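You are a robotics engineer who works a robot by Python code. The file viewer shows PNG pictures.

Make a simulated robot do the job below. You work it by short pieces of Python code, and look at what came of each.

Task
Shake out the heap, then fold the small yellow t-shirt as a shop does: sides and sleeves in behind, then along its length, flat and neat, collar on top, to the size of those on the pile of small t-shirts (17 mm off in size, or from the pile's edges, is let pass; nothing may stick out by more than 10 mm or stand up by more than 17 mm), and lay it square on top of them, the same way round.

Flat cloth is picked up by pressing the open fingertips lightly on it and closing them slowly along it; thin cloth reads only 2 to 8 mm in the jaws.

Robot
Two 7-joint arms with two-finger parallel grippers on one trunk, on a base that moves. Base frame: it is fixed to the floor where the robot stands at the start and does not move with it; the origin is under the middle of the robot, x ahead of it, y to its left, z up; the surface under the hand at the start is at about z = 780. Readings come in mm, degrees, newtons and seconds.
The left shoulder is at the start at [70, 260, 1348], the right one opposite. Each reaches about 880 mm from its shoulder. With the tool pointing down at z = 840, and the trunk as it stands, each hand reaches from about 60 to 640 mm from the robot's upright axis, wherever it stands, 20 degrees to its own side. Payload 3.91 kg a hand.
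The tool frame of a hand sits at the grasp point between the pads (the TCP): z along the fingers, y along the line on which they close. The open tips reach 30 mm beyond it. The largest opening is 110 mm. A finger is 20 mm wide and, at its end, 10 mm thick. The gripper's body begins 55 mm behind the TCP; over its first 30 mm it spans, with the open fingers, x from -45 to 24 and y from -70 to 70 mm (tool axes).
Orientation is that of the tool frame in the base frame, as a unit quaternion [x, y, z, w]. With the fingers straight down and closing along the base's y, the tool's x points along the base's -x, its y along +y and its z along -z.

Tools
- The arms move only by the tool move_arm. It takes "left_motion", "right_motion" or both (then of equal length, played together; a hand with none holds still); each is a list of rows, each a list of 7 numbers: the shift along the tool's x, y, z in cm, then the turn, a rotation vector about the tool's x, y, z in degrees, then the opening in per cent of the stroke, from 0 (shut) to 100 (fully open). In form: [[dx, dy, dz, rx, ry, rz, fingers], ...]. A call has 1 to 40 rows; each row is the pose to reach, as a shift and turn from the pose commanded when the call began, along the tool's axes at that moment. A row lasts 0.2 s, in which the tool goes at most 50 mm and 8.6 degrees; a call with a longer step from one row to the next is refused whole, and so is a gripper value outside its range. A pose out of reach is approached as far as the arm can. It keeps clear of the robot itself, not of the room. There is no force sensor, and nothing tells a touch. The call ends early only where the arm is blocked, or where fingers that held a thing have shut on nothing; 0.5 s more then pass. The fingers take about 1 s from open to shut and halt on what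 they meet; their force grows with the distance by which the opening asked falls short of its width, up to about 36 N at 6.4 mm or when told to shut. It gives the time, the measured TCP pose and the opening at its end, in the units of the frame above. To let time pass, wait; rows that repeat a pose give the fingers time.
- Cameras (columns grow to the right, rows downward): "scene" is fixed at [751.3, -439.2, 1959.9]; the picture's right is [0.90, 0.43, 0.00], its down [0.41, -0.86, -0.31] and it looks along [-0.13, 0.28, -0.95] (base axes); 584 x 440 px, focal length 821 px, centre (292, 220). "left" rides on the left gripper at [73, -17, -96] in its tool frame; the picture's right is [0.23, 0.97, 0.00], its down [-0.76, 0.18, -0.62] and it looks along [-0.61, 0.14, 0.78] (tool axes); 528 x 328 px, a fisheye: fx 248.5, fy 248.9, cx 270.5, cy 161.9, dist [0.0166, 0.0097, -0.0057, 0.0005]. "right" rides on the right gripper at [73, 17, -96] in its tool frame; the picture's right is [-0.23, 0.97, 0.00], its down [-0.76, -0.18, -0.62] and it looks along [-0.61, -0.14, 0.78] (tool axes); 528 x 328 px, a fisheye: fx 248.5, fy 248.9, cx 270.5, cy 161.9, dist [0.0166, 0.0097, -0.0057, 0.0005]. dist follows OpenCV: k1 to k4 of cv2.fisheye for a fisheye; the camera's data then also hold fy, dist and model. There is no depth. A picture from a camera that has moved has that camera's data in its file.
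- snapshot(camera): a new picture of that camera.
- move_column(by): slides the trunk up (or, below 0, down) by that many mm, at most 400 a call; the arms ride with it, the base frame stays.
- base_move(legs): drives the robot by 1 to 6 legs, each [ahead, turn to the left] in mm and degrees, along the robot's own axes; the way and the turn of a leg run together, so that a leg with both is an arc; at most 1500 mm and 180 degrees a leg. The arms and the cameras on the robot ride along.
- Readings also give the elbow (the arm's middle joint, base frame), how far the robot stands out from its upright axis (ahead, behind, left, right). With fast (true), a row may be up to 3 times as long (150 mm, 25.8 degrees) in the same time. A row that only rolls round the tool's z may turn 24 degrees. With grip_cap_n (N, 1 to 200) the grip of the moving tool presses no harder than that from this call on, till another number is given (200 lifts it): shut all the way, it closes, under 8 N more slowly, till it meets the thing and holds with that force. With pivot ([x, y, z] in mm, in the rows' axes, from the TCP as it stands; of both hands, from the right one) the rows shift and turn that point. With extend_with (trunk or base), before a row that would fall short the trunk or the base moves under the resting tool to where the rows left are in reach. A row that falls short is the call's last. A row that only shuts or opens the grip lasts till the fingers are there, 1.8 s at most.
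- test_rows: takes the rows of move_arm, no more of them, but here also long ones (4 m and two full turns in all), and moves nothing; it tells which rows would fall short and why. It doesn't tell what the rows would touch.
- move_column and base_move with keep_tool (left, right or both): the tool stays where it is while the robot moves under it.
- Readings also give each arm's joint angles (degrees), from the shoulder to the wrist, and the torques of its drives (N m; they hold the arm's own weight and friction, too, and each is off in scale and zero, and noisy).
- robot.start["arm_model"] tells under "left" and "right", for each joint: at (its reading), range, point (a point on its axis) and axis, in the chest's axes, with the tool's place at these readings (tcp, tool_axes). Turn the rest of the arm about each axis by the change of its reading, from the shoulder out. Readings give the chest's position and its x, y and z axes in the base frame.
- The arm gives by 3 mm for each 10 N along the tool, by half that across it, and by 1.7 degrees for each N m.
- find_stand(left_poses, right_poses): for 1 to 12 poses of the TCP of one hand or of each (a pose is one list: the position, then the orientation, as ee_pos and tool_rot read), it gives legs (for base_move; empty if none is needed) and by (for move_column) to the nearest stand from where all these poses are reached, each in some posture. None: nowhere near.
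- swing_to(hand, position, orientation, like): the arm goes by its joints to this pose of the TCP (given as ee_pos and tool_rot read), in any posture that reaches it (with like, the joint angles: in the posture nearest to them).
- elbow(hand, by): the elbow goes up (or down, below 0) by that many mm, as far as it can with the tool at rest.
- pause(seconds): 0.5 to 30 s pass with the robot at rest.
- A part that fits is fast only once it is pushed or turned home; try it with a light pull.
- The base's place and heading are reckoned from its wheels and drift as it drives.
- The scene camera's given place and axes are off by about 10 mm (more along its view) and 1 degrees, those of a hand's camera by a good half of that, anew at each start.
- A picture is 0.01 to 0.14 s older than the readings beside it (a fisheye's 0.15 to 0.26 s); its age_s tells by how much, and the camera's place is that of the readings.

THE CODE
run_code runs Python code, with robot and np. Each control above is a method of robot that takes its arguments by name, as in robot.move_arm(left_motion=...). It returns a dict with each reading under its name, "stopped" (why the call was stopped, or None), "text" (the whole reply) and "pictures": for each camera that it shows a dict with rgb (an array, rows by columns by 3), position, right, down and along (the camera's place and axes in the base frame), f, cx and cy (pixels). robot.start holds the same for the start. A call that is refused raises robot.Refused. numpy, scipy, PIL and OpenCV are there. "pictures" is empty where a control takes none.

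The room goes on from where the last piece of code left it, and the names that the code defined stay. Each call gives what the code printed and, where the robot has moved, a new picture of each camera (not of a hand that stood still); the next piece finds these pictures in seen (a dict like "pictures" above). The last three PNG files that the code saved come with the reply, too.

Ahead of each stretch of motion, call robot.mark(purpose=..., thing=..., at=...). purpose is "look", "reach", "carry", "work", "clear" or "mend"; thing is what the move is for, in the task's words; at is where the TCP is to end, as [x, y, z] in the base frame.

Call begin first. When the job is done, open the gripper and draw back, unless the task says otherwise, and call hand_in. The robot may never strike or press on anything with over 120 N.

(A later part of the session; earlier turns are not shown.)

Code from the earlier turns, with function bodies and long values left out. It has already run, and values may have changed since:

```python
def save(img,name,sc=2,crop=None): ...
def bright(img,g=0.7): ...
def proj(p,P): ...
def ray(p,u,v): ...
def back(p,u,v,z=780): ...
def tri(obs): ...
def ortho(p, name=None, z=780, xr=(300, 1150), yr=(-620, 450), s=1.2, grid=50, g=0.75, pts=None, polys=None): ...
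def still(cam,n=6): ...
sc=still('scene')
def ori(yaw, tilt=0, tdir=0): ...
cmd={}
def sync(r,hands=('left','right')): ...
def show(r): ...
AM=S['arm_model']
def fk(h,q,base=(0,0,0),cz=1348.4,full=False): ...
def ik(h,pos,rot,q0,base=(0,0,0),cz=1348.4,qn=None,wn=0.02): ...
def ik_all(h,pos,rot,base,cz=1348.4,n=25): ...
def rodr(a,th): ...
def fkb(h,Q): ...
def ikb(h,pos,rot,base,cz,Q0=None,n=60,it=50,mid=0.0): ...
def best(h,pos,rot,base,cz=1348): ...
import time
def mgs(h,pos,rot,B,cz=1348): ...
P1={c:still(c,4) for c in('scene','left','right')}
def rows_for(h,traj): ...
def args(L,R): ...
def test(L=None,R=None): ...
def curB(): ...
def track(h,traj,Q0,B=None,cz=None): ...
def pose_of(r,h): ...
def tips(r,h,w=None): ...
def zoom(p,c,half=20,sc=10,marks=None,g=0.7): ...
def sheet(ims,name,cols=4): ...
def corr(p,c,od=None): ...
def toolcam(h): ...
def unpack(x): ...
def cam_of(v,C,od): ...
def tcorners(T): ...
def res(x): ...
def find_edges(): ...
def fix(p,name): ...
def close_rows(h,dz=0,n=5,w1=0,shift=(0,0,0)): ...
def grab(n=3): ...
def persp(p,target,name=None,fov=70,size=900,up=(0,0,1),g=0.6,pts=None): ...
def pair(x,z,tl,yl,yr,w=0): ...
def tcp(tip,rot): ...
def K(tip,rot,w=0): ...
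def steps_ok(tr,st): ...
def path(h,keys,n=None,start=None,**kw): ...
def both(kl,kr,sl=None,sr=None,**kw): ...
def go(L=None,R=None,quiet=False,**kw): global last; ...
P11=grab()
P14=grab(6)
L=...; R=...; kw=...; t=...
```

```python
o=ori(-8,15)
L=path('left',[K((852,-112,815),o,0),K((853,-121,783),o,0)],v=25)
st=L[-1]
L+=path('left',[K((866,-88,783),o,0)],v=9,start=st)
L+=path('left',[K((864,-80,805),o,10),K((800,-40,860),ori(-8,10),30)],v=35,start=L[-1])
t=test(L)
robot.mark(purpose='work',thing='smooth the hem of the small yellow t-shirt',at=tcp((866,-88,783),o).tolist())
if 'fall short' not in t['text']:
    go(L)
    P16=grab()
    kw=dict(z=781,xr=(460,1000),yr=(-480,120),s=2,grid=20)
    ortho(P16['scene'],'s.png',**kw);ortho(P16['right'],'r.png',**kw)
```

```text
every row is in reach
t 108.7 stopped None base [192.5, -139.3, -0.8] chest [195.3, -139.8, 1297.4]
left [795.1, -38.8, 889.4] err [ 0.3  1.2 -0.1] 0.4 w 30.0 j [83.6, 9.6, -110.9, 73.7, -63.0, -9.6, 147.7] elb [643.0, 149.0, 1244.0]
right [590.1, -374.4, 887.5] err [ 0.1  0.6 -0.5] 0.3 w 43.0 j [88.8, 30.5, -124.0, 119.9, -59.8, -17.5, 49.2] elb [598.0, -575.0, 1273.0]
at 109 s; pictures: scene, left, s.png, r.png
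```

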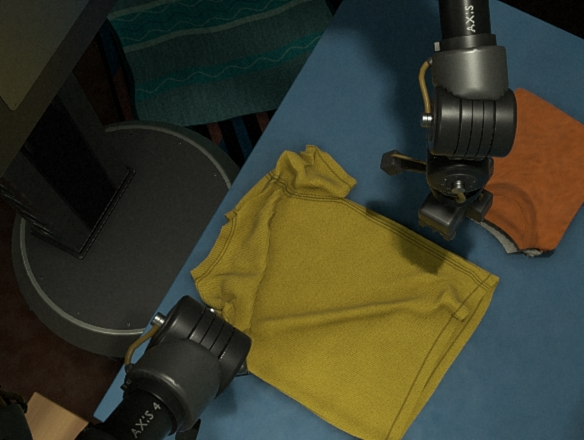

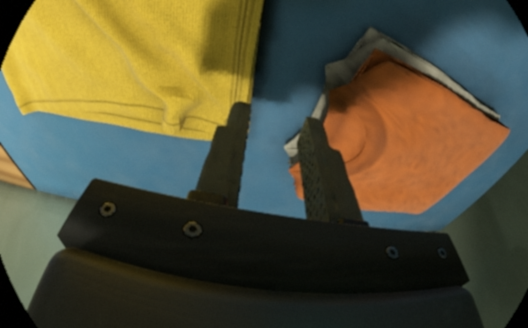

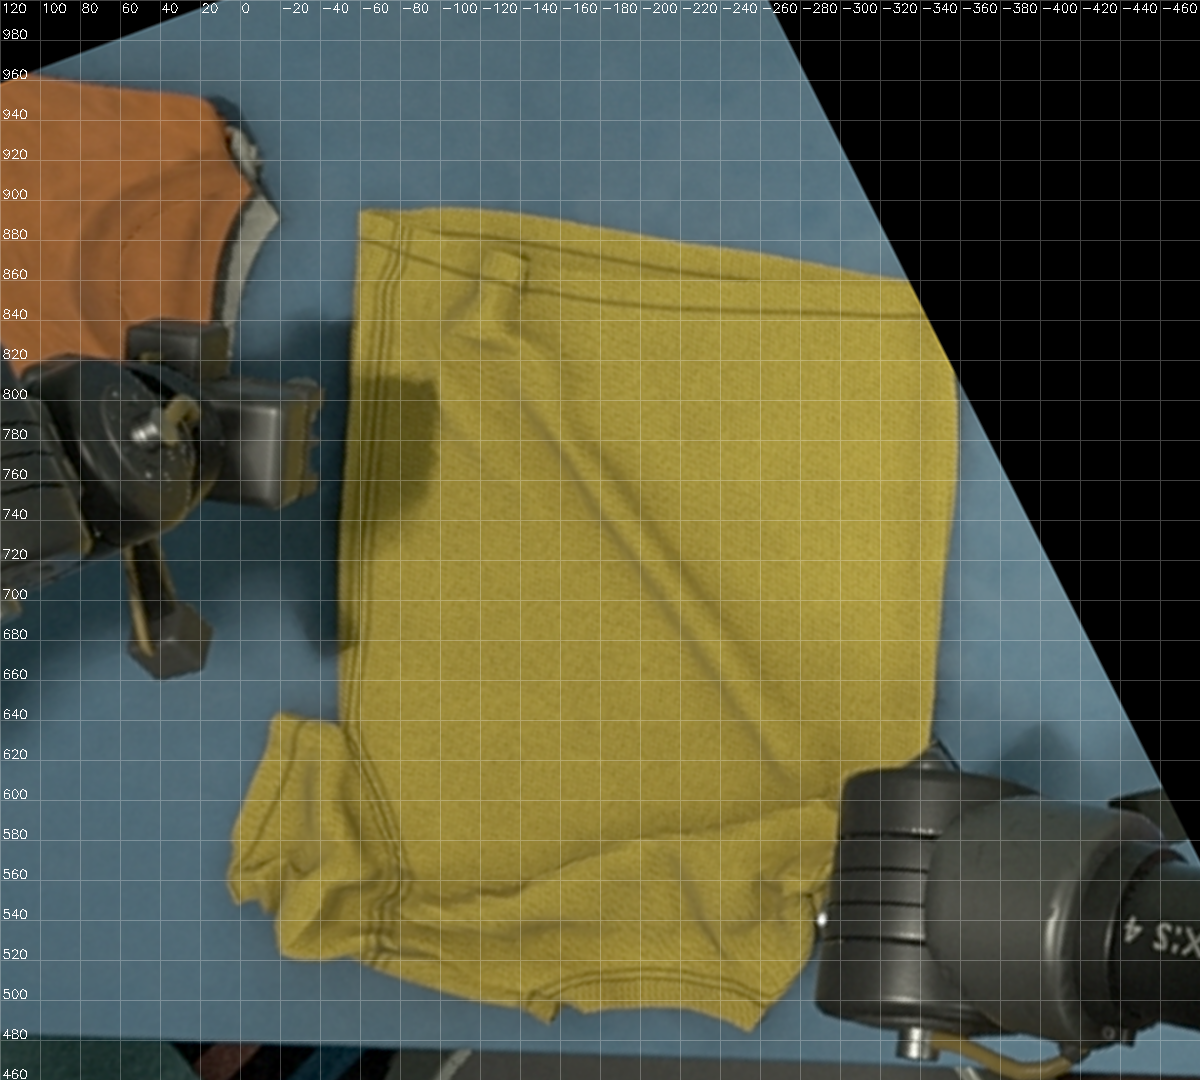

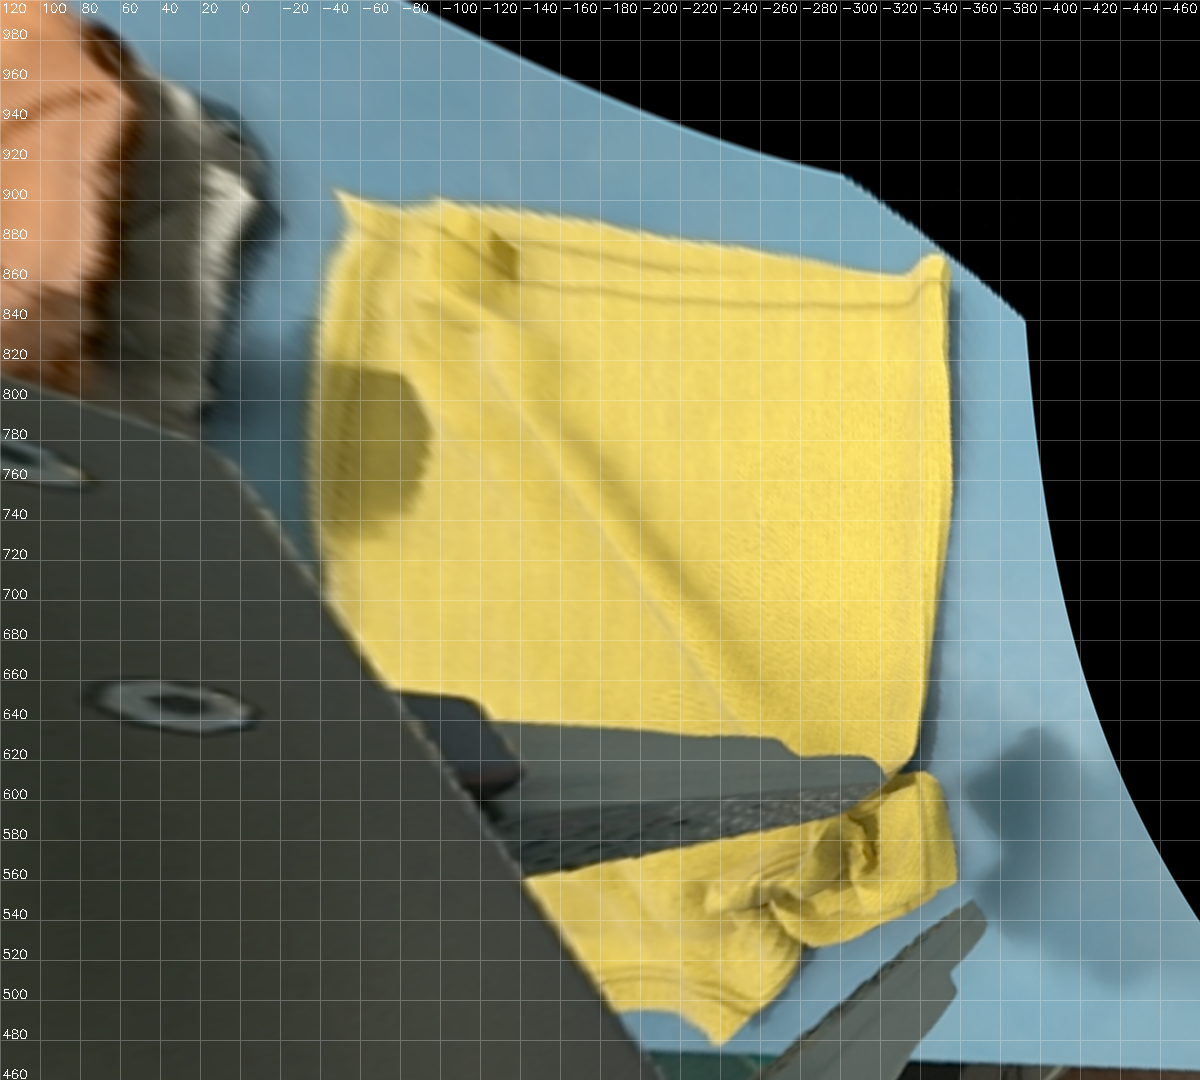

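```python
robot.mark(purpose='reach',thing='both sleeves of the small yellow t-shirt',at=[556,-8,810])
L,R=both([K((640,-15,855),ori(-75,3),36),K((558,-8,825),ori(-110),36),K((556,-7,780),ori(-110),36)],[K((563,-346,825),ori(115),36),K((561,-344,780),ori(115),36)],v=35)
t=test(L,R)
if 'fall short' not in t['text']:
    go(L,R)
    go(close_rows('left',0),close_rows('right',0))
    L,R=both([K((560,0,803),ori(-110)),K((574,26,815),ori(-108))],[K((560,-356,805),ori(113)),K((552,-410,818),ori(105))],v=18)
    t=test(L,R)
    robot.mark(purpose='work',thing='spread the sleeves of the small yellow t-shirt',at=L[-1][0].tolist())
    if 'fall short' not in t['text']:
        go(L,R)
        P17=grab()
        kw=dict(z=785,xr=(460,1000),yr=(-480,120),s=2,grid=20)
        ortho(P17['scene'],'s.png',**kw);ortho(P17['right'],'r.png',**kw)
```

```text
every row is in reach
t 112.8 stopped None base [192.5, -139.3, -0.8] chest [193.3, -140.0, 1299.2]
left [555.3, -6.3, 812.7] err [-0.7  0.7  2.7] 0.2 w 36.0 j [76.8, 14.8, -124.8, 111.6, -57.7, -25.4, 74.2] elb [628.0, 187.0, 1197.0]
right [561.1, -343.7, 814.1] err [0.1 0.3 4.1] 0.5 w 37.0 j [77.5, 24.7, -125.5, 113.4, -55.5, -26.1, 58.1] elb [601.0, -541.0, 1205.0]
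t 120.2 stopped None base [192.5, -139.3, -0.8] chest [194.1, -139.7, 1298.8]
left [556.1, -7.1, 812.8] err [ 0.1 -0.1  2.8] 0.4 w 3.3 j [76.8, 14.6, -124.7, 111.7, -58.0, -25.7, 74.6] elb [628.0, 185.0, 1197.0]
right [562.3, -342.1, 814.2] err [1.3 1.9 4.2] 0.3 w 5.0 j [77.5, 24.6, -125.2, 113.3, -55.7, -25.9, 58.7] elb [602.0, -540.0, 1205.0]
every row is in reach
t 122.0 stopped None base [192.5, -139.3, -0.8] chest [195.1, -140.0, 1298.8]
left [574.1, 26.6, 845.6] err [0.1 0.6 0.6] 0.3 w 3.1 j [81.6, 20.9, -123.6, 115.8, -59.2, -22.4, 73.6] elb [626.0, 225.0, 1229.0]
right [552.5, -409.9, 847.8] err [ 0.5  0.1 -0.2] 0.2 w 4.6 j [81.2, 37.3, -124.6, 121.1, -57.5, -25.6, 62.5] elb [568.0, -614.0, 1233.0]
at 123 s; pictures: scene, right, left, s.png, r.png
```

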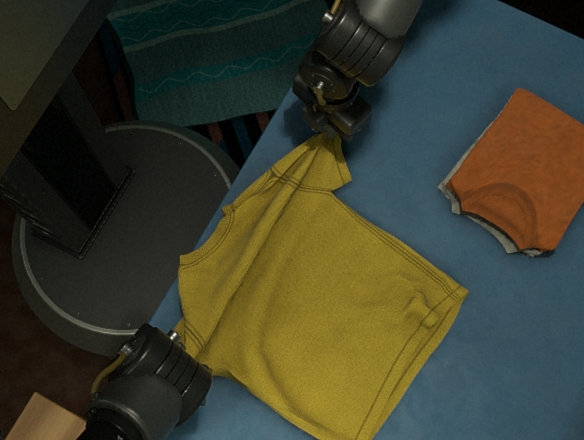

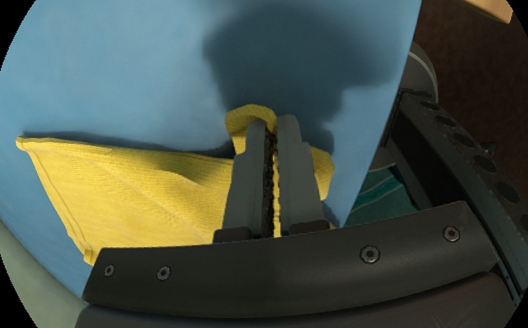

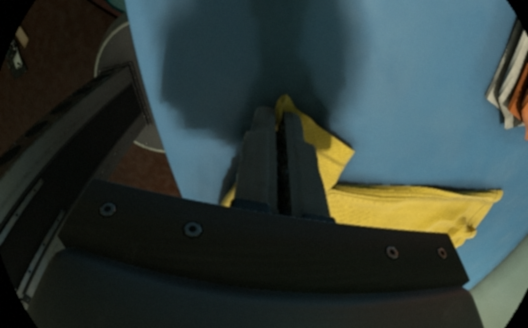

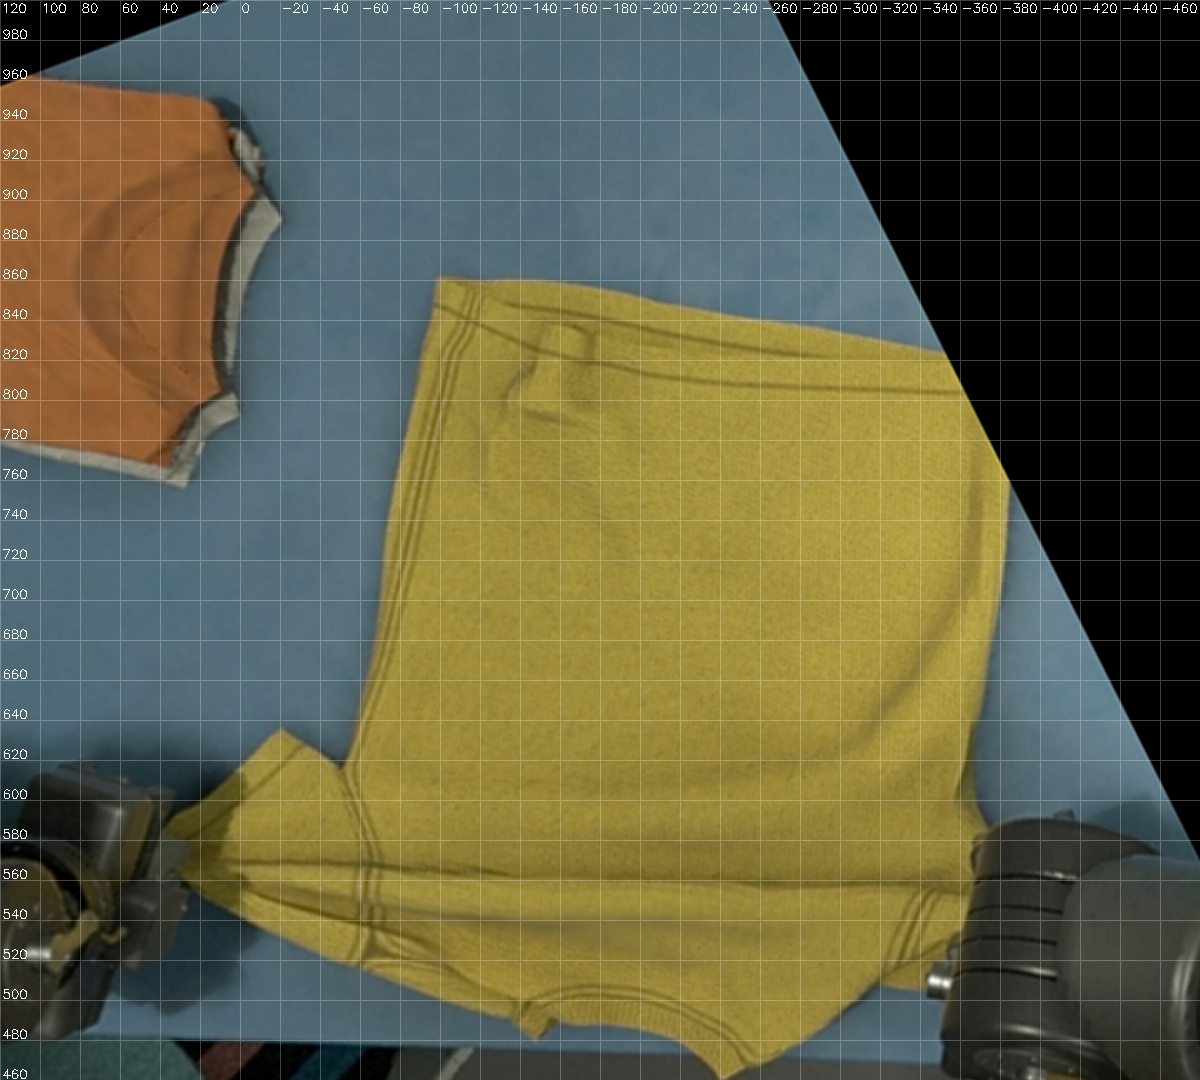

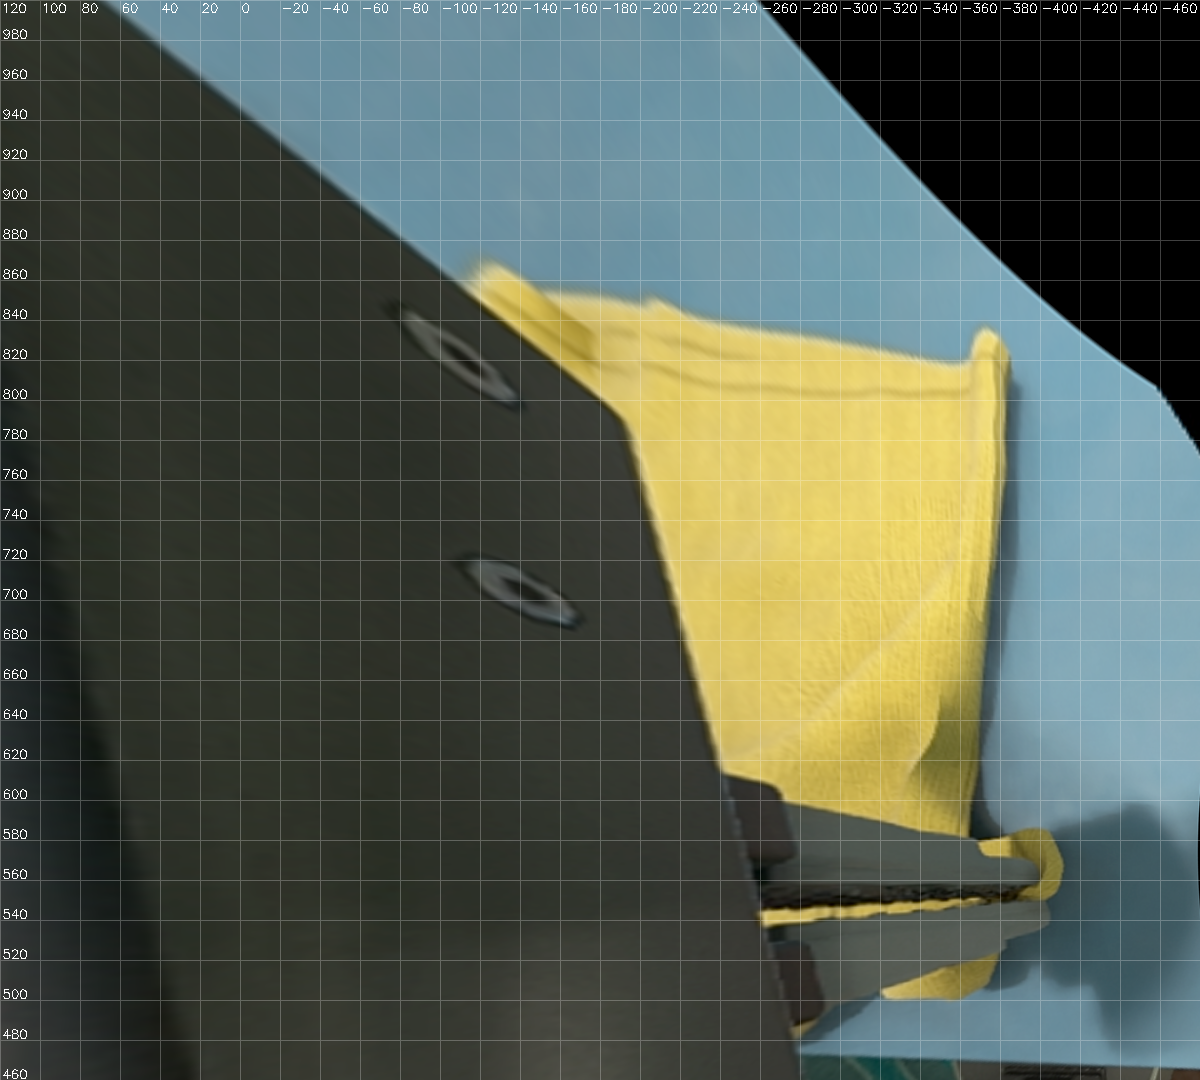

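```python
L,R=both([K((582,24,786),ori(-108))],[K((556,-409,788),ori(105))],v=15)
go(L,R,quiet=True)
pl,rl,_=cmd['left'];pr,rr,_=cmd['right']
go([(pl,rl,30)],[(pr,rr,30)],quiet=True)
robot.mark(purpose='clear',thing='sleeves of the small yellow t-shirt',at=[600,-450,900])
L,R=both([(pl+[0,2,45],ori(-108),34),K((590,40,870),ori(-110,0),36)],[(pr+[0,-2,45],ori(108),34),K((600,-460,880),ori(120,0),36)])
t=test(L,R)
if 'fall short' not in t['text']:
    go(L,R)
    P18=grab()
    kw=dict(z=783,xr=(440,980),yr=(-480,120),s=2,grid=20)
    ortho(P18['scene'],'s.png',**kw);ortho(P18['right'],'r.png',**kw);ortho(P18['left'],'l.png',**kw)
```

```text
every row is in reach
t 126.5 stopped None base [192.5, -139.3, -0.8] chest [195.2, -140.0, 1298.1]
left [589.6, 40.2, 900.3] err [-0.4  0.2  0.3] 0.2 w 36.1 j [89.1, 24.0, -121.4, 121.2, -62.4, -16.7, 74.2] elb [627.0, 244.0, 1276.0]
right [600.1, -459.9, 909.8] err [ 0.1  0.1 -0.2] 0.3 w 34.6 j [92.3, 45.1, -123.5, 119.5, -60.9, -13.3, 39.6] elb [544.0, -655.0, 1293.0]
at 127 s; pictures: scene, right, left, s.png, r.png, l.png
```

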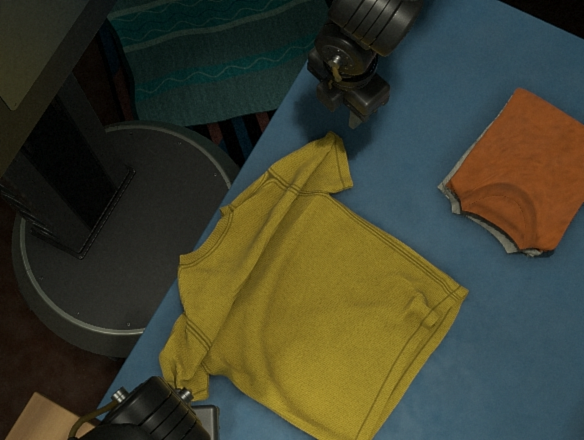

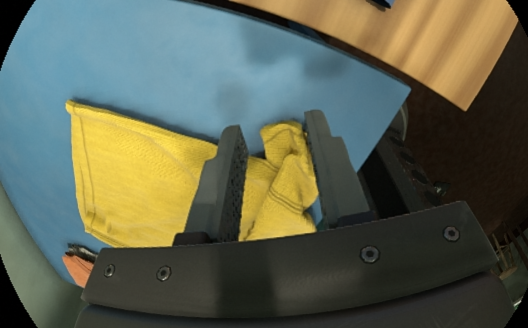

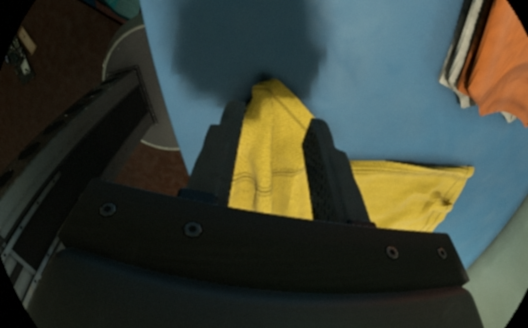

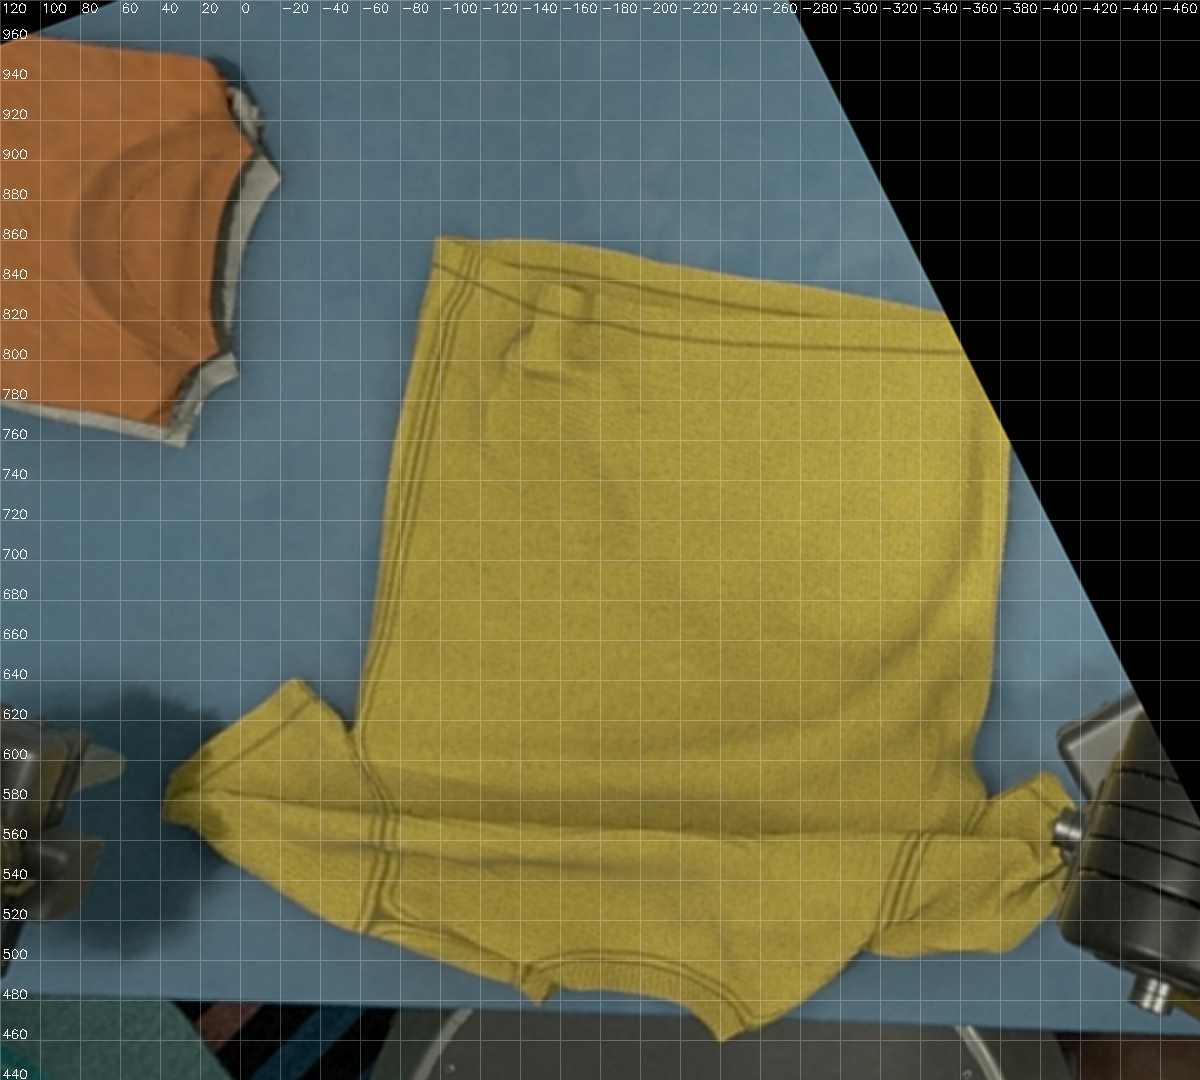

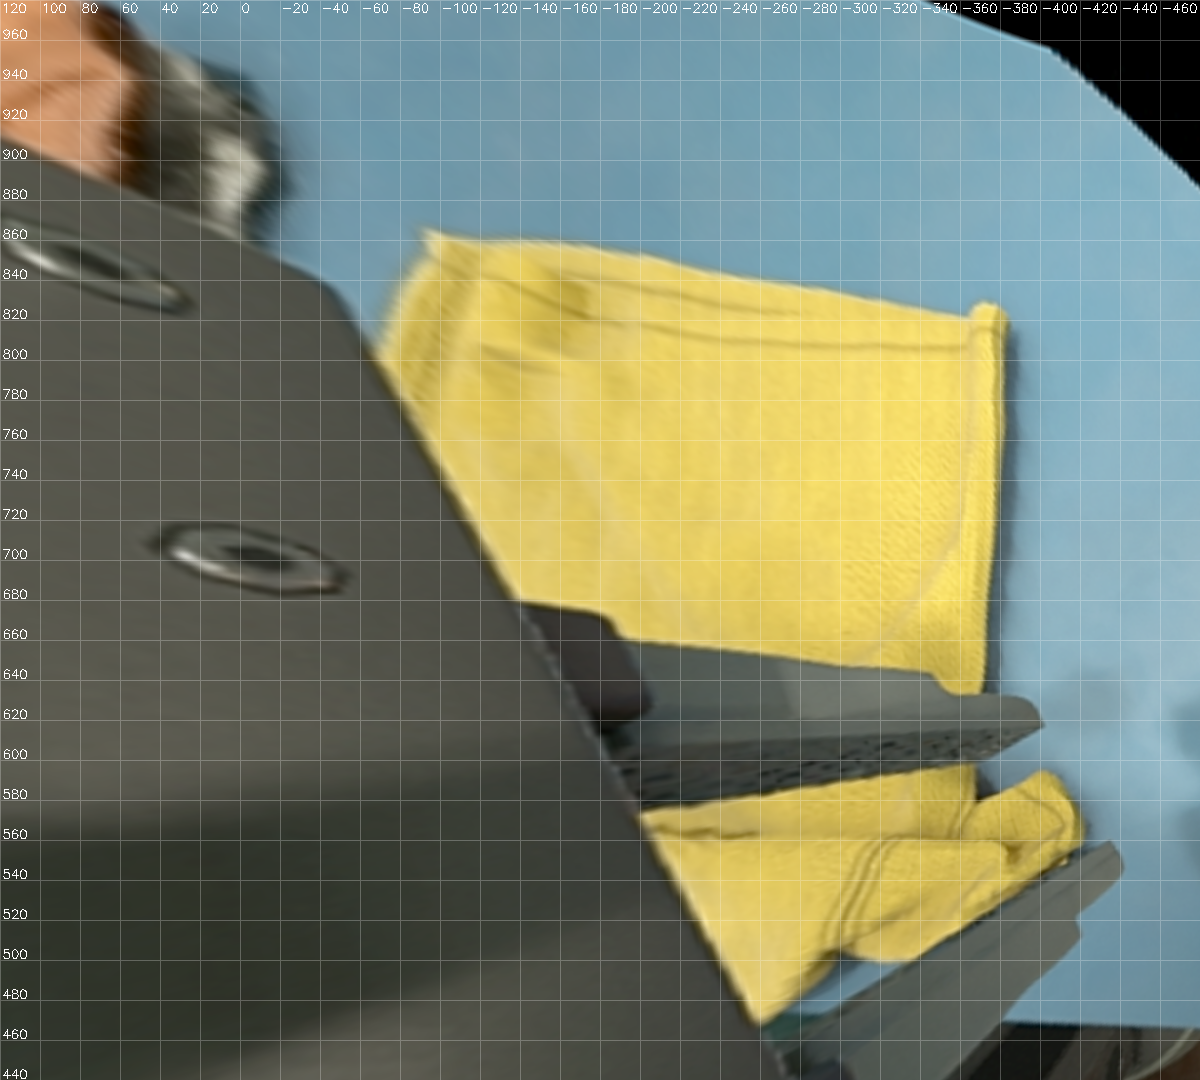

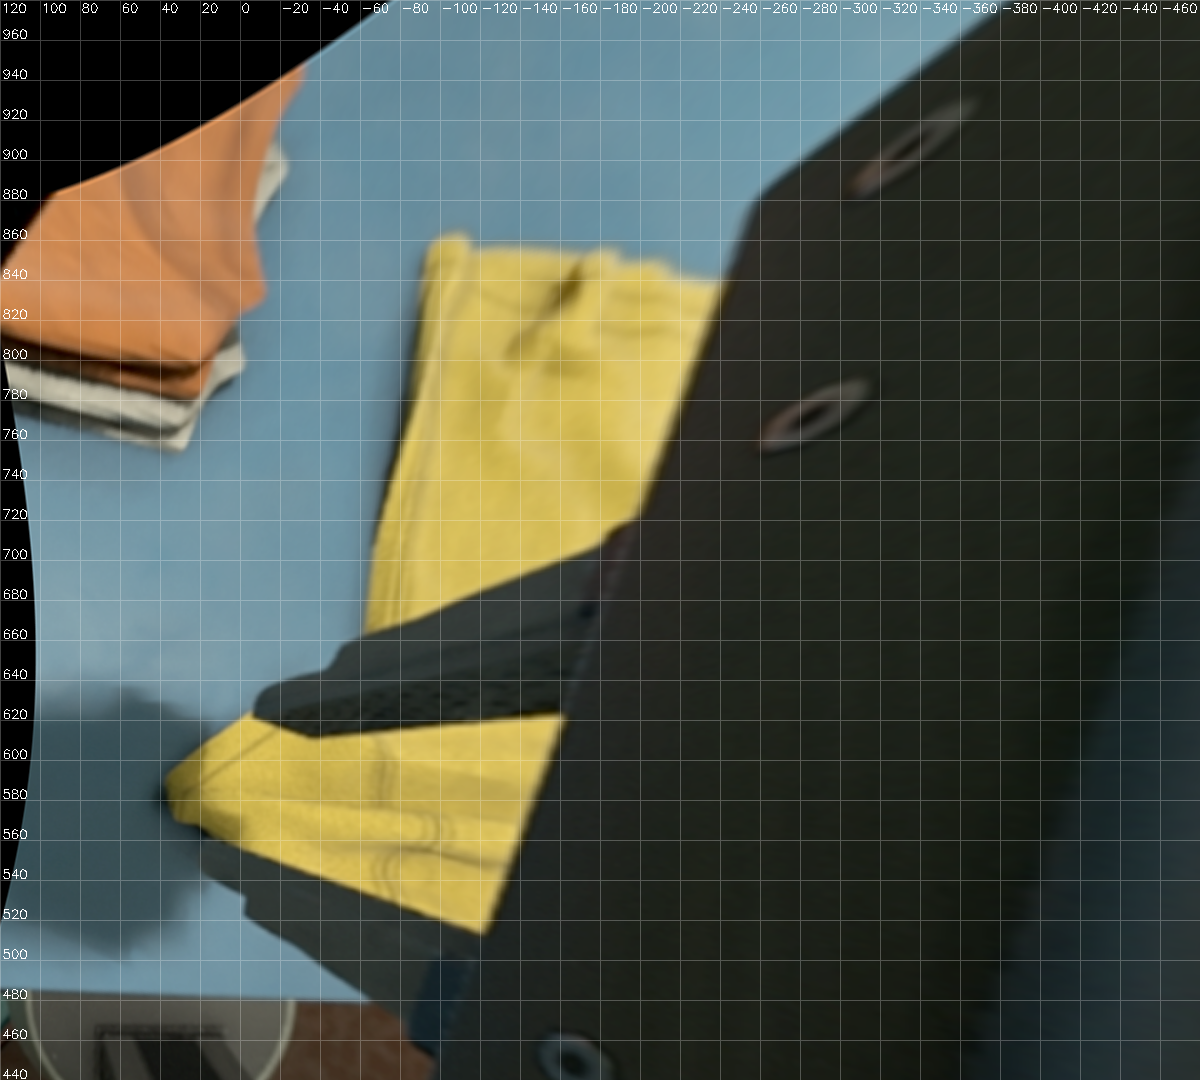

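```python
kw=dict(z=813,xr=(730,1020),yr=(-60,280),s=3,grid=20)
ortho(fix(sc,'s'),'s.png',**kw);ortho(fix(P1['left'],'l'),'l.png',**kw);ortho(P11['left'],'r.png',**kw)
Bq=(0,0,0)
for cz_ in (1298,1348):
  for ahead in (380,420,460):
    print(cz_,ahead,[(lat,tl,mgs('left',tcp((ahead,lat,782),ori(-60,tl,-90)),ori(-60,tl,-90),Bq,cz_)) for lat in(-170,-220) for tl in(0,20,35)])
```

```text
1298 380 [(-170, 0, -1), (-170, 20, 13), (-170, 35, 23), (-220, 0, -1), (-220, 20, 5), (-220, 35, 16)]
1298 420 [(-170, 0, -1), (-170, 20, 12), (-170, 35, 21), (-220, 0, -1), (-220, 20, 3), (-220, 35, 14)]
1298 460 [(-170, 0, -1), (-170, 20, 10), (-170, 35, 20), (-220, 0, -1), (-220, 20, -1), (-220, 35, 11)]
1348 380 [(-170, 0, -1), (-170, 20, 12), (-170, 35, 22), (-220, 0, -1), (-220, 20, 4), (-220, 35, 14)]
1348 420 [(-170, 0, -1), (-170, 20, 11), (-170, 35, 20), (-220, 0, -1), (-220, 20, 1), (-220, 35, 11)]
1348 460 [(-170, 0, -1), (-170, 20, 7), (-170, 35, 17), (-220, 0, -1), (-220, 20, -1), (-220, 35, 7)]
at 127 s; pictures: s.png, l.png, r.png
```

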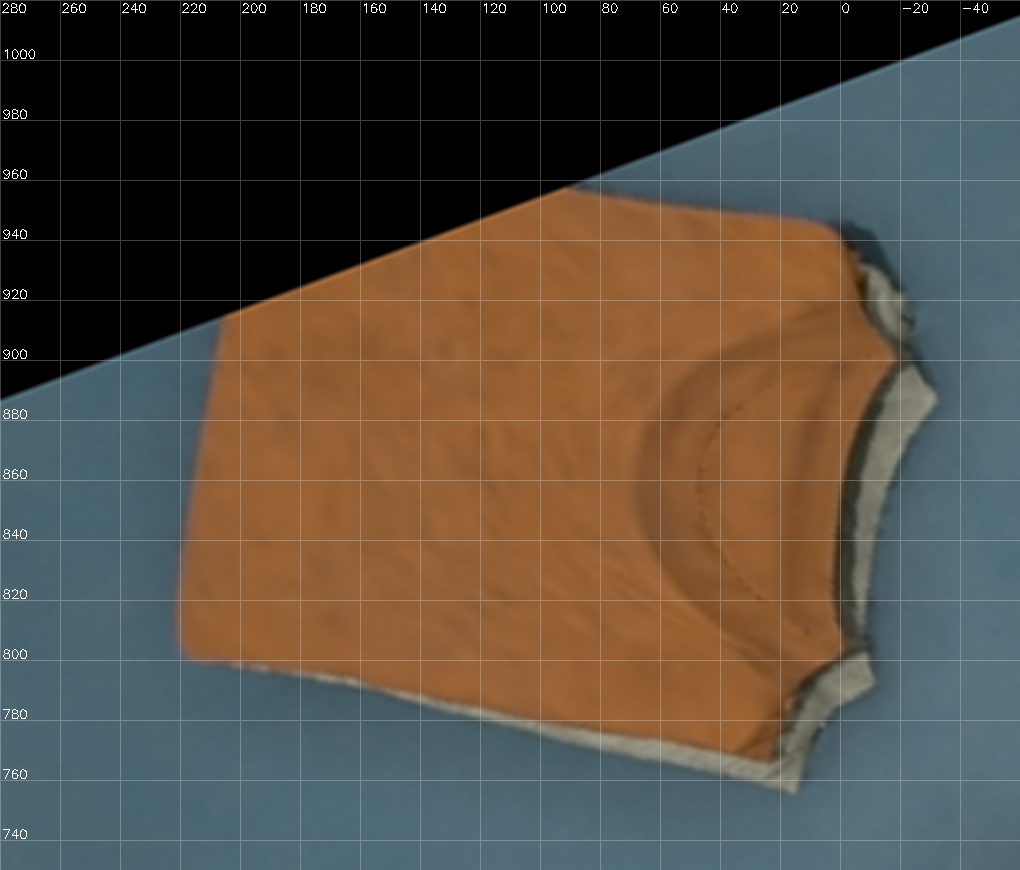

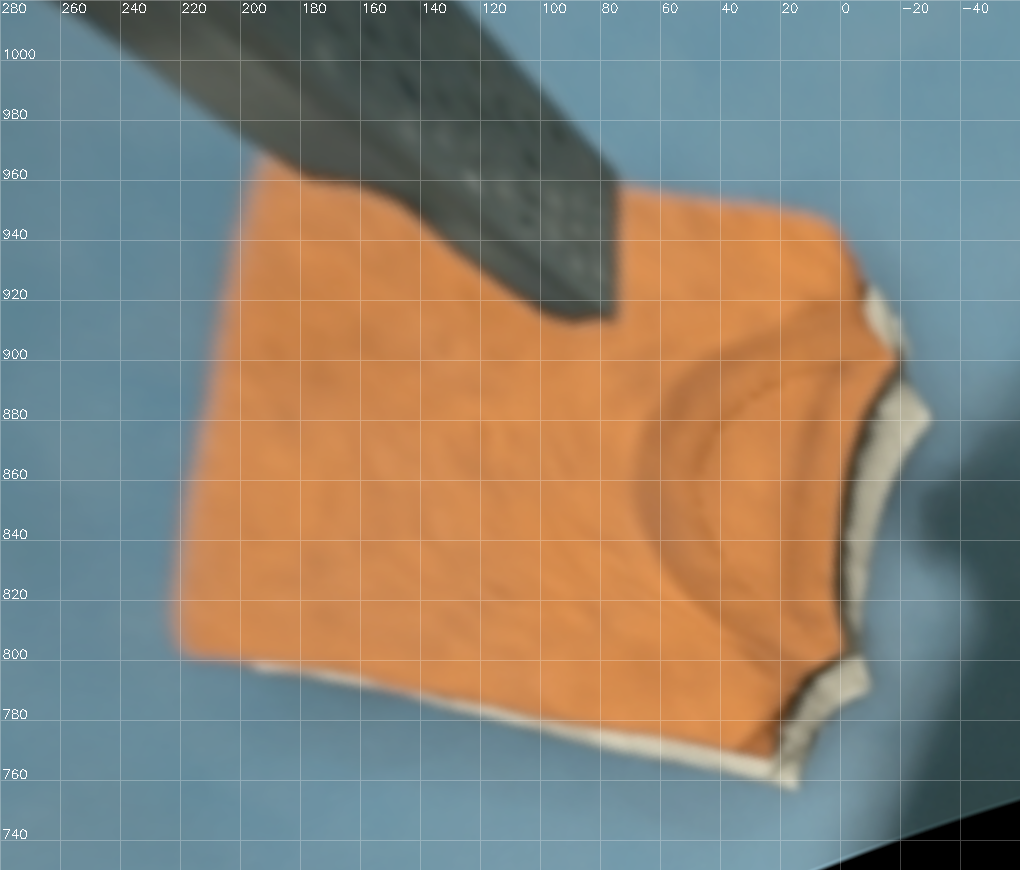

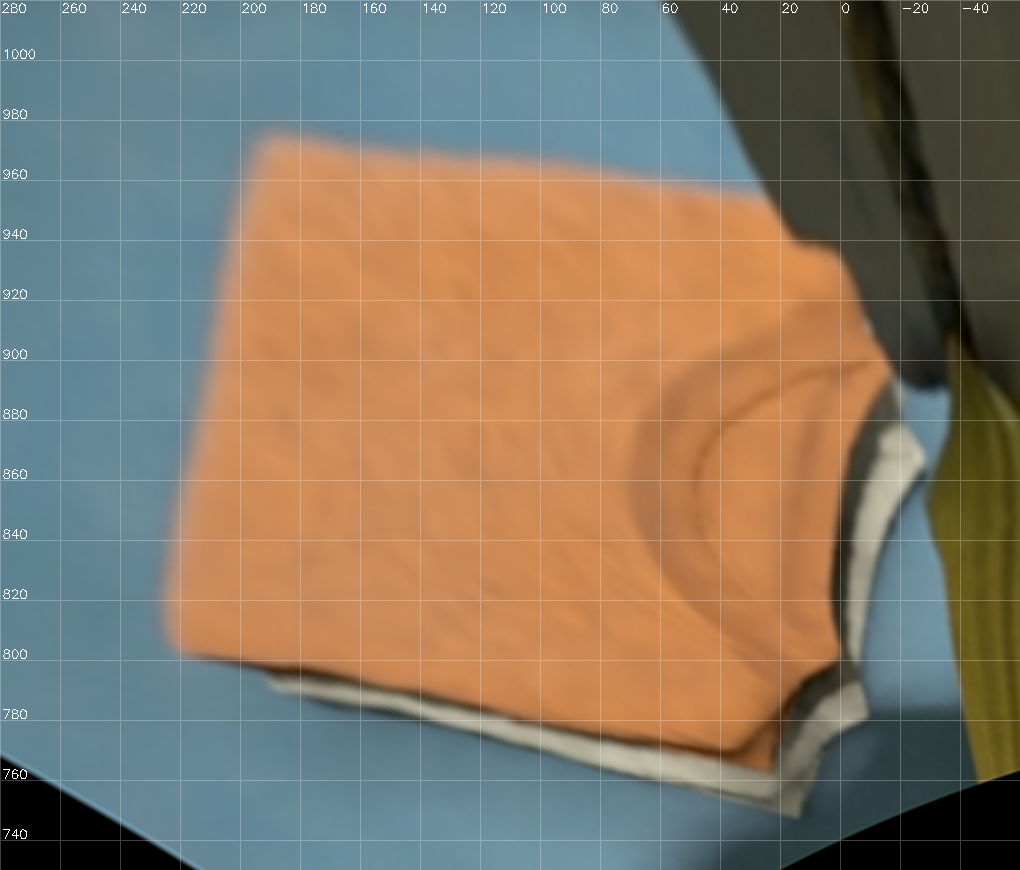

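```python
def segd(a,b,c,d):
    t=np.linspace(0,1,7)[:,None]; P=a+(b-a)*t; Q=c+(d-c)*t
    return np.linalg.norm(P[:,None]-Q[None],axis=2).min()
def caps(h,q,B,cz):
    p,R,pts=fk(h,q,B,cz,True)
    cam=p+R@np.array([80,0,-100]); b1=p+R@np.array([0,55,-70]); b2=p+R@np.array([0,-55,-70])
    return [(pts[1],pts[3],65),(pts[3],pts[4],58),(pts[4],pts[5],58),(pts[5],p+R@[0,0,-80],52),(b1,b2,28),(cam,cam,22),(p+R@[0,0,-60],p+R@[0,0,30],16)]
def clearance(ql,qr,B,cz):
    A=caps('left',ql,B,cz);Cc=caps('right',qr,B,cz)
    return min(segd(a,b,c,d)-r1-r2 for a,b,r1 in A for c,d,r2 in Cc)
seeds=np.array([[78,10,-122,100,-58,-22,j7] for j7 in(-120,0,120)]+[[75,5,-118,55,-48,-12,j7] for j7 in(-120,0,120)]+[[80,-10,-135,90,-50,-20,j7] for j7 in(-120,0,120)],float)
def solveB(h,tip,rot,B,cz):
    Q,e,mg,el=ikb(h,tcp(tip,rot),rot,B,cz,Q0=seeds,it=25)
    rg=np.array(AM[h]['range']); mg=np.minimum(Q-rg[:,0],rg[:,1]-Q)[:,:6].min(1)
    sc_=np.where((e<1.5)&(Q[:,2]<-60),mg,-1); i=np.argmax(sc_); return sc_[i],Q[i]
def SF(u,v,z,o=(490,-190),a=-8):
    c,s_=np.cos(np.radians(a)),np.sin(np.radians(a)); return np.array([o[0]+u*c-v*s_,o[1]+u*s_+v*c,z])
def evalfold(side,far,B,cz,tl=25):
    near='left' if far=='right' else 'right'; ms=[];cl=[]
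    for (vn,zn),(vf,zf) in zip([(208,782),(90,890),(-25,795)],[(138,782),(90,830),(45,792)]):
        m1,q1=solveB(near,SF(110,side*vn,zn),ori(-8),B,cz); m2,q2=solveB(far,SF(395,side*vf,zf),ori(-8,tl,-8),B,cz)
        ms+=[m1,m2]
        if min(m1,m2)<0: return -1,-999
        cl.append(clearance(*( (q1,q2) if near=='left' else (q2,q1)),B,cz))
    return min(ms),min(cl)
t0=time.time()
for side in(-1,1):
  for far in('left','right'):
    out=[]
    for bx,by in[(195,-140),(260,-150),(230,-250),(230,-50),(300,-300),(300,0)]:
      for hd in(-55,-40,-25,-8,10,25,40):
        m,c=evalfold(side,far,(bx,by,hd),1298)
        if m>0: out.append((bx,by,hd,round(m),round(c)))
    print(side,far,out)
print(time.time()-t0)
```

```text
-1 left [(195, -140, -25, 2, 12), (260, -150, -25, 3, 38), (230, -250, -8, 1, 0), (230, -50, -40, 1, 41), (300, -300, 10, 3, -19), (300, 0, -40, 11, 51)]
-1 right [(260, -150, -25, 1, -60), (230, -250, -8, 1, -5), (300, -300, -8, 2, 33)]
1 left [(260, -150, 10, 1, -65), (230, -50, -8, 3, -33), (300, -300, 25, 1, -101), (300, 0, -8, 1, 12)]
1 right [(260, -150, 10, 1, 40), (230, -250, 25, 1, 59), (230, -50, -8, 3, -28), (300, -300, 25, 8, 57), (300, 0, -25, 2, -41)]
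6.246289253234863
at 127 s; pictures: none, as the robot has not moved
```

```python
def mkseeds():
    out=[]
    for a in([65,10,-95,95,-80,-28],[72,8,-110,95,-68,-22],[80,5,-125,95,-55,-18],[88,-2,-138,95,-42,-12],[60,0,-80,55,-60,-35],[72,0,-110,50,-55,-10],[80,-8,-135,50,-40,0]):
        for j7 in(-100,20,120): out.append(a+[j7])
    return np.array(out,float)
seeds=mkseeds()
def evalfold(side,far,B,cz,tl=25,o=(490,-190),verbose=False):
    near='left' if far=='right' else 'right'; ms=[];cl=[]
    for (vn,zn,tn),(vf,zf) in zip([(208,782,0),(90,885,0),(-25,795,20)],[(138,782),(90,830),(45,792)]):
        m1,q1=solveB(near,SF(110,side*vn,zn,o),ori(-8,tn,-8+side*90),B,cz); m2,q2=solveB(far,SF(395,side*vf,zf,o),ori(-8,tl,-8),B,cz)
        ms+=[m1,m2]
        if verbose: print(near,np.round(q1),round(m1),far,np.round(q2),round(m2))
        elif min(m1,m2)<0: return -1,-999
        cl.append(clearance(*( (q1,q2) if near=='left' else (q2,q1)),B,cz))
    return min(ms),min(cl)
for side,far in((-1,'left'),(1,'right')):
  for cz_ in(1298,1360):
    out=[]
    for ahead in(0,40,80,120):
      bx,by=195+ahead*.99,-142-ahead*.14
      for d in(0,10,20,30,40):
        m,c=evalfold(side,far,(bx,by,-8+side*d),cz_)
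        if m>0: out.append((ahead,d,round(m),round(c)))
    print(side,far,cz_,out)
```

```text
-1 left 1298 []
-1 left 1360 [(80, 20, 1, 41), (120, 20, 1, 58)]
1 right 1298 []
1 right 1360 [(120, 20, 1, 58)]
at 127 s; pictures: none, as the robot has not moved
```

```python
def solveM(h,tip,rots,B,cz):
    b=(-1,None,None)
    for k,rot in enumerate(rots):
        m,q=solveB(h,tip,rot,B,cz)
        if m>b[0]: b=(m,q,k)
    return b
seeds=mkseeds()[1::3]
def ev2(side,far,B,cz,o=(510,-193),uf=370,verbose=False):
    near='left' if far=='right' else 'right'; ms=[];cl=[]
    ns=1 if near=='left' else -1
    P=[(SF(110,side*208,782,o),[(0,0)],SF(uf,side*138,782,o)),(SF(110,-side*25,795,o),[(0,0),(20,-8+side*90),(25,-8-ns*90)],SF(uf,side*45,792,o)),(SF(110,side*90,885,o),[(0,0),(20,-8-ns*90)],SF(uf,side*90,830,o))]
    for pn,tn,pf in P:
        m2,q2,k2=solveM(far,pf,[ori(-8+(180 if far=='right' else -90)*0,t,-8) for t in(20,35)],B,cz)
        if m2<0 and not verbose: return -1,-999
        m1,q1,k1=solveM(near,pn,[ori(-8,*t) for t in tn],B,cz)
        if m1<0 and not verbose: return -1,-999
        ms+=[m1,m2]
        if verbose: print(near,None if q1 is None else np.round(q1),round(m1),k1,far,None if q2 is None else np.round(q2),round(m2),k2)
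        if min(m1,m2)>=0: cl.append(clearance(*( (q1,q2) if near=='left' else (q2,q1)),B,cz))
    return min(ms),min(cl)
# ignore joint 7 here: the hand may be turned by half a turn
_rg7={h:AM[h]['range'][6] for h in AM}
for h in AM: AM[h]['range'][6]=[-400,400]
t0=time.time()
for far in('left','right'):
    out=[]
    for ahead in(0,50,100):
      for lat in(-160,-80,0,80,160):
        for d in(-40,-25,-12,0,12,25):
          bx,by=195+ahead*.99+lat*.14,-142-ahead*.14+lat*.99
          m,c=ev2(-1,far,(bx,by,-8+d),1320)
          if m>3: out.append((ahead,lat,d,round(m),round(c)))
    print(far,out)
for h in AM: AM[h]['range'][6]=_rg7[h]
print(time.time()-t0)
```

```text
left [(0, -160, 0, 14, 16), (0, -80, -12, 13, 22), (0, 0, -25, 8, 22), (0, 0, -12, 8, 21), (0, 80, -25, 15, 22), (0, 160, -40, 4, 22), (50, -160, -12, 3, 20), (50, -160, 0, 14, 17), (50, -160, 12, 9, 9), (50, -80, -12, 16, 20), (50, -80, 0, 13, 18), (50, 0, -25, 14, 22), (50, 0, -12, 16, 21), (50, 80, -40, 6, 22), (50, 80, -25, 21, 22), (50, 160, -40, 14, 22), (100, -160, -12, 6, 16), (100, -160, 0, 13, 11), (100, -160, 12, 16, 6), (100, -80, -25, 7, 20), (100, -80, -12, 16, 16), (100, -80, 0, 18, 14), (100, 0, -40, 4, 68), (100, 0, -25, 5, 21), (100, 0, -12, 20, 19), (100, 0, 0, 3, 15), (100, 80, -40, 13, 40), (100, 80, -25, 22, 22), (100, 160, -40, 14, 22)]
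right [(50, -160, 0, 5, -41), (100, -160, 0, 9, -21), (100, -160, 12, 3, -2), (100, -80, -12, 8, -51)]
11.973645687103271
at 127 s; pictures: none, as the robot has not moved
```

```python
oL=ori(-8,25,-8); oR=ori(172)
ax=np.array([np.cos(np.radians(-8)),np.sin(np.radians(-8)),0])
pL=np.array([745,-226,784.8]); pR=np.array([512,-192,781.2])
L,R=both([K((680,-90,870),ori(-60,14,-8),80),K(pL+[0,0,40],oL,105),K(pL,oL,105)],[K((540,-290,865),ori(150),80),K(pR+[0,0,40],oR,105),K(pR,oR,105)])
L2,R2=both([K(pL+ax*42,oL,105),K(pL+ax*62,oL,105)],[K(pR+ax*2,oR,105),K(pR+ax*20,oR,105)],sl=L[-1],sr=R[-1],v=10)
t=test(L+L2,R+R2); print(len(L),len(L2))
if 'fall short' not in t['text']:
    robot.mark(purpose='reach',thing='collar end and body of the small yellow t-shirt',at=L[-1][0].tolist())
    go(L,R)
```

```text
every row is in reach
18 8
t 130.8 stopped None base [192.5, -139.3, -0.8] chest [194.6, -139.6, 1298.5]
left [731.9, -223.7, 813.6] err [-0.5  0.5  1.6] 0.3 w 104.2 j [65.1, -9.9, -102.6, 62.4, -57.5, -40.2, 147.9] elb [598.0, 20.0, 1137.0]
right [511.4, -191.3, 812.9] err [-0.6  0.7  1.7] 0.5 w 101.8 j [75.2, -1.1, -124.3, 109.3, -61.7, -24.9, 25.5] elb [623.0, -373.0, 1185.0]
at 131 s; pictures: scene, right, left
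```

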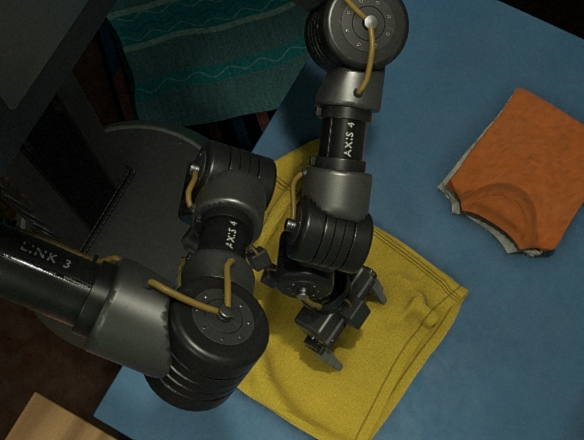

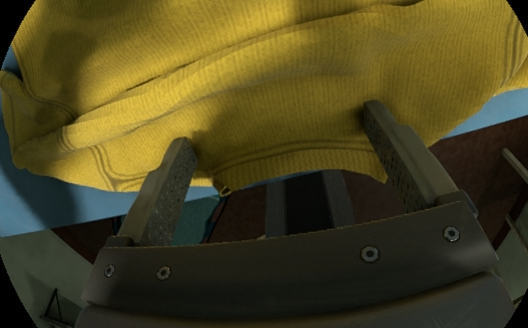

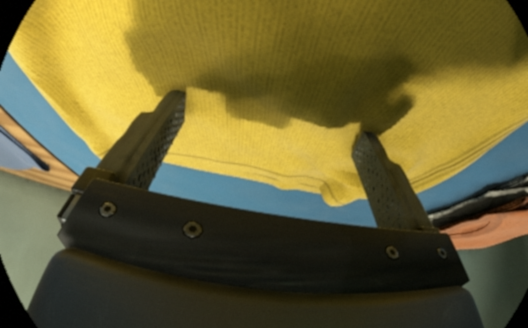

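```python
robot.mark(purpose='work',thing='smooth the small yellow t-shirt flat',at=L2[-1][0].tolist())
go(L2,R2);
```

```text
t 132.9 stopped None base [192.5, -139.3, -0.8] chest [193.9, -139.7, 1298.4]
left [792.5, -232.2, 813.6] err [-1.3  0.7  1.6] 0.1 w 104.2 j [65.8, -15.5, -102.5, 41.9, -50.8, -29.9, 134.1] elb [589.0, -15.0, 1146.0]
right [530.1, -194.2, 812.9] err [-1.7  0.6  1.7] 0.5 w 104.5 j [75.9, 0.2, -123.8, 106.8, -60.7, -22.8, 21.7] elb [625.0, -382.0, 1190.0]
at 133 s; pictures: scene, right, left
```

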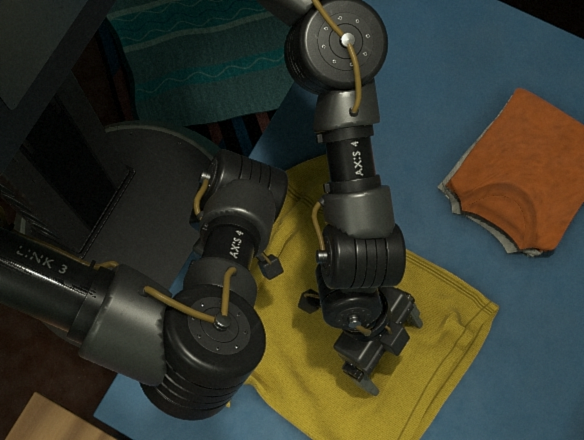

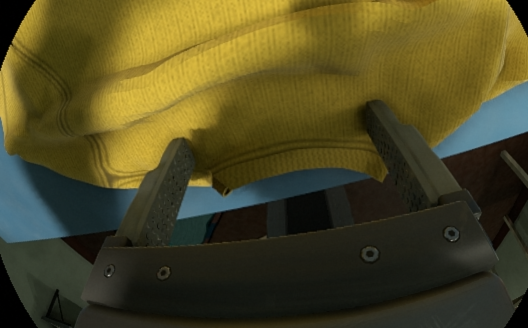

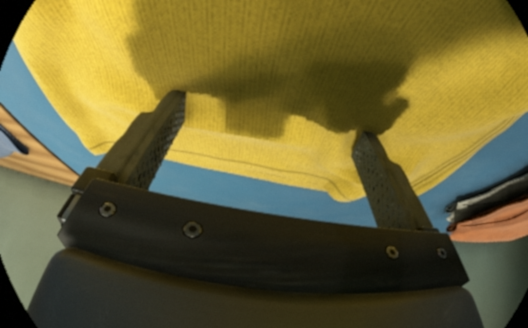

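```python
pl,rl,_=cmd['left'];pr,rr,_=cmd['right']
robot.mark(purpose='reach',thing='right sleeve and right hem of the small yellow t-shirt',at=[560,-270,900])
L,R=both([(pl+[0,0,35],rl,95),K((800,-190,890),ori(-8,22,-8),45)],[(pr+[0,0,35],rr,95),K((560,-265,880),ori(175),45)])
t=test(L,R)
if 'fall short' not in t['text']:
    go(L,R)
    P19=grab()
    r=robot.base_move(legs=[[81,-20]]); last=r; sync(r); show(r)
    P20=grab()
    kw=dict(z=783,xr=(440,980),yr=(-480,120),s=2,grid=20)
    ortho(P19['scene'],'s.png',**kw);ortho(P20['scene'],'s2.png',**kw);ortho(P20['right'],'r.png',**kw)
```

```text
every row is in reach
t 134.4 stopped None base [192.5, -139.3, -0.8] chest [195.1, -140.0, 1298.5]
left [789.1, -187.7, 918.1] err [0.2 0.7 0.3] 0.2 w 45.0 j [76.4, -5.0, -94.3, 65.7, -70.3, -30.3, 149.1] elb [631.0, 51.0, 1208.0]
right [559.2, -265.2, 909.5] err [-0.8 -0.2 -0.5] 0.1 w 45.4 j [89.2, 12.5, -119.5, 122.6, -64.7, -16.1, 20.7] elb [636.0, -462.0, 1278.0]
t 136.3 stopped None base [270.1, -153.8, -20.4] chest [273.4, -155.9, 1298.5]
left [816.3, -401.2, 917.2] err [0. 0. 0.] 0.0 w 45.0 j [76.4, -5.1, -94.3, 65.5, -70.3, -30.3, 149.0] elb [747.0, -123.0, 1208.0]
right [574.4, -395.8, 909.2] err [0. 0. 0.] 0.0 w 45.4 j [89.2, 12.4, -119.5, 122.5, -64.8, -16.0, 20.8] elb [579.0, -605.0, 1278.0]
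at 136 s; pictures: scene, right, left, s.png, s2.png, r.png
```

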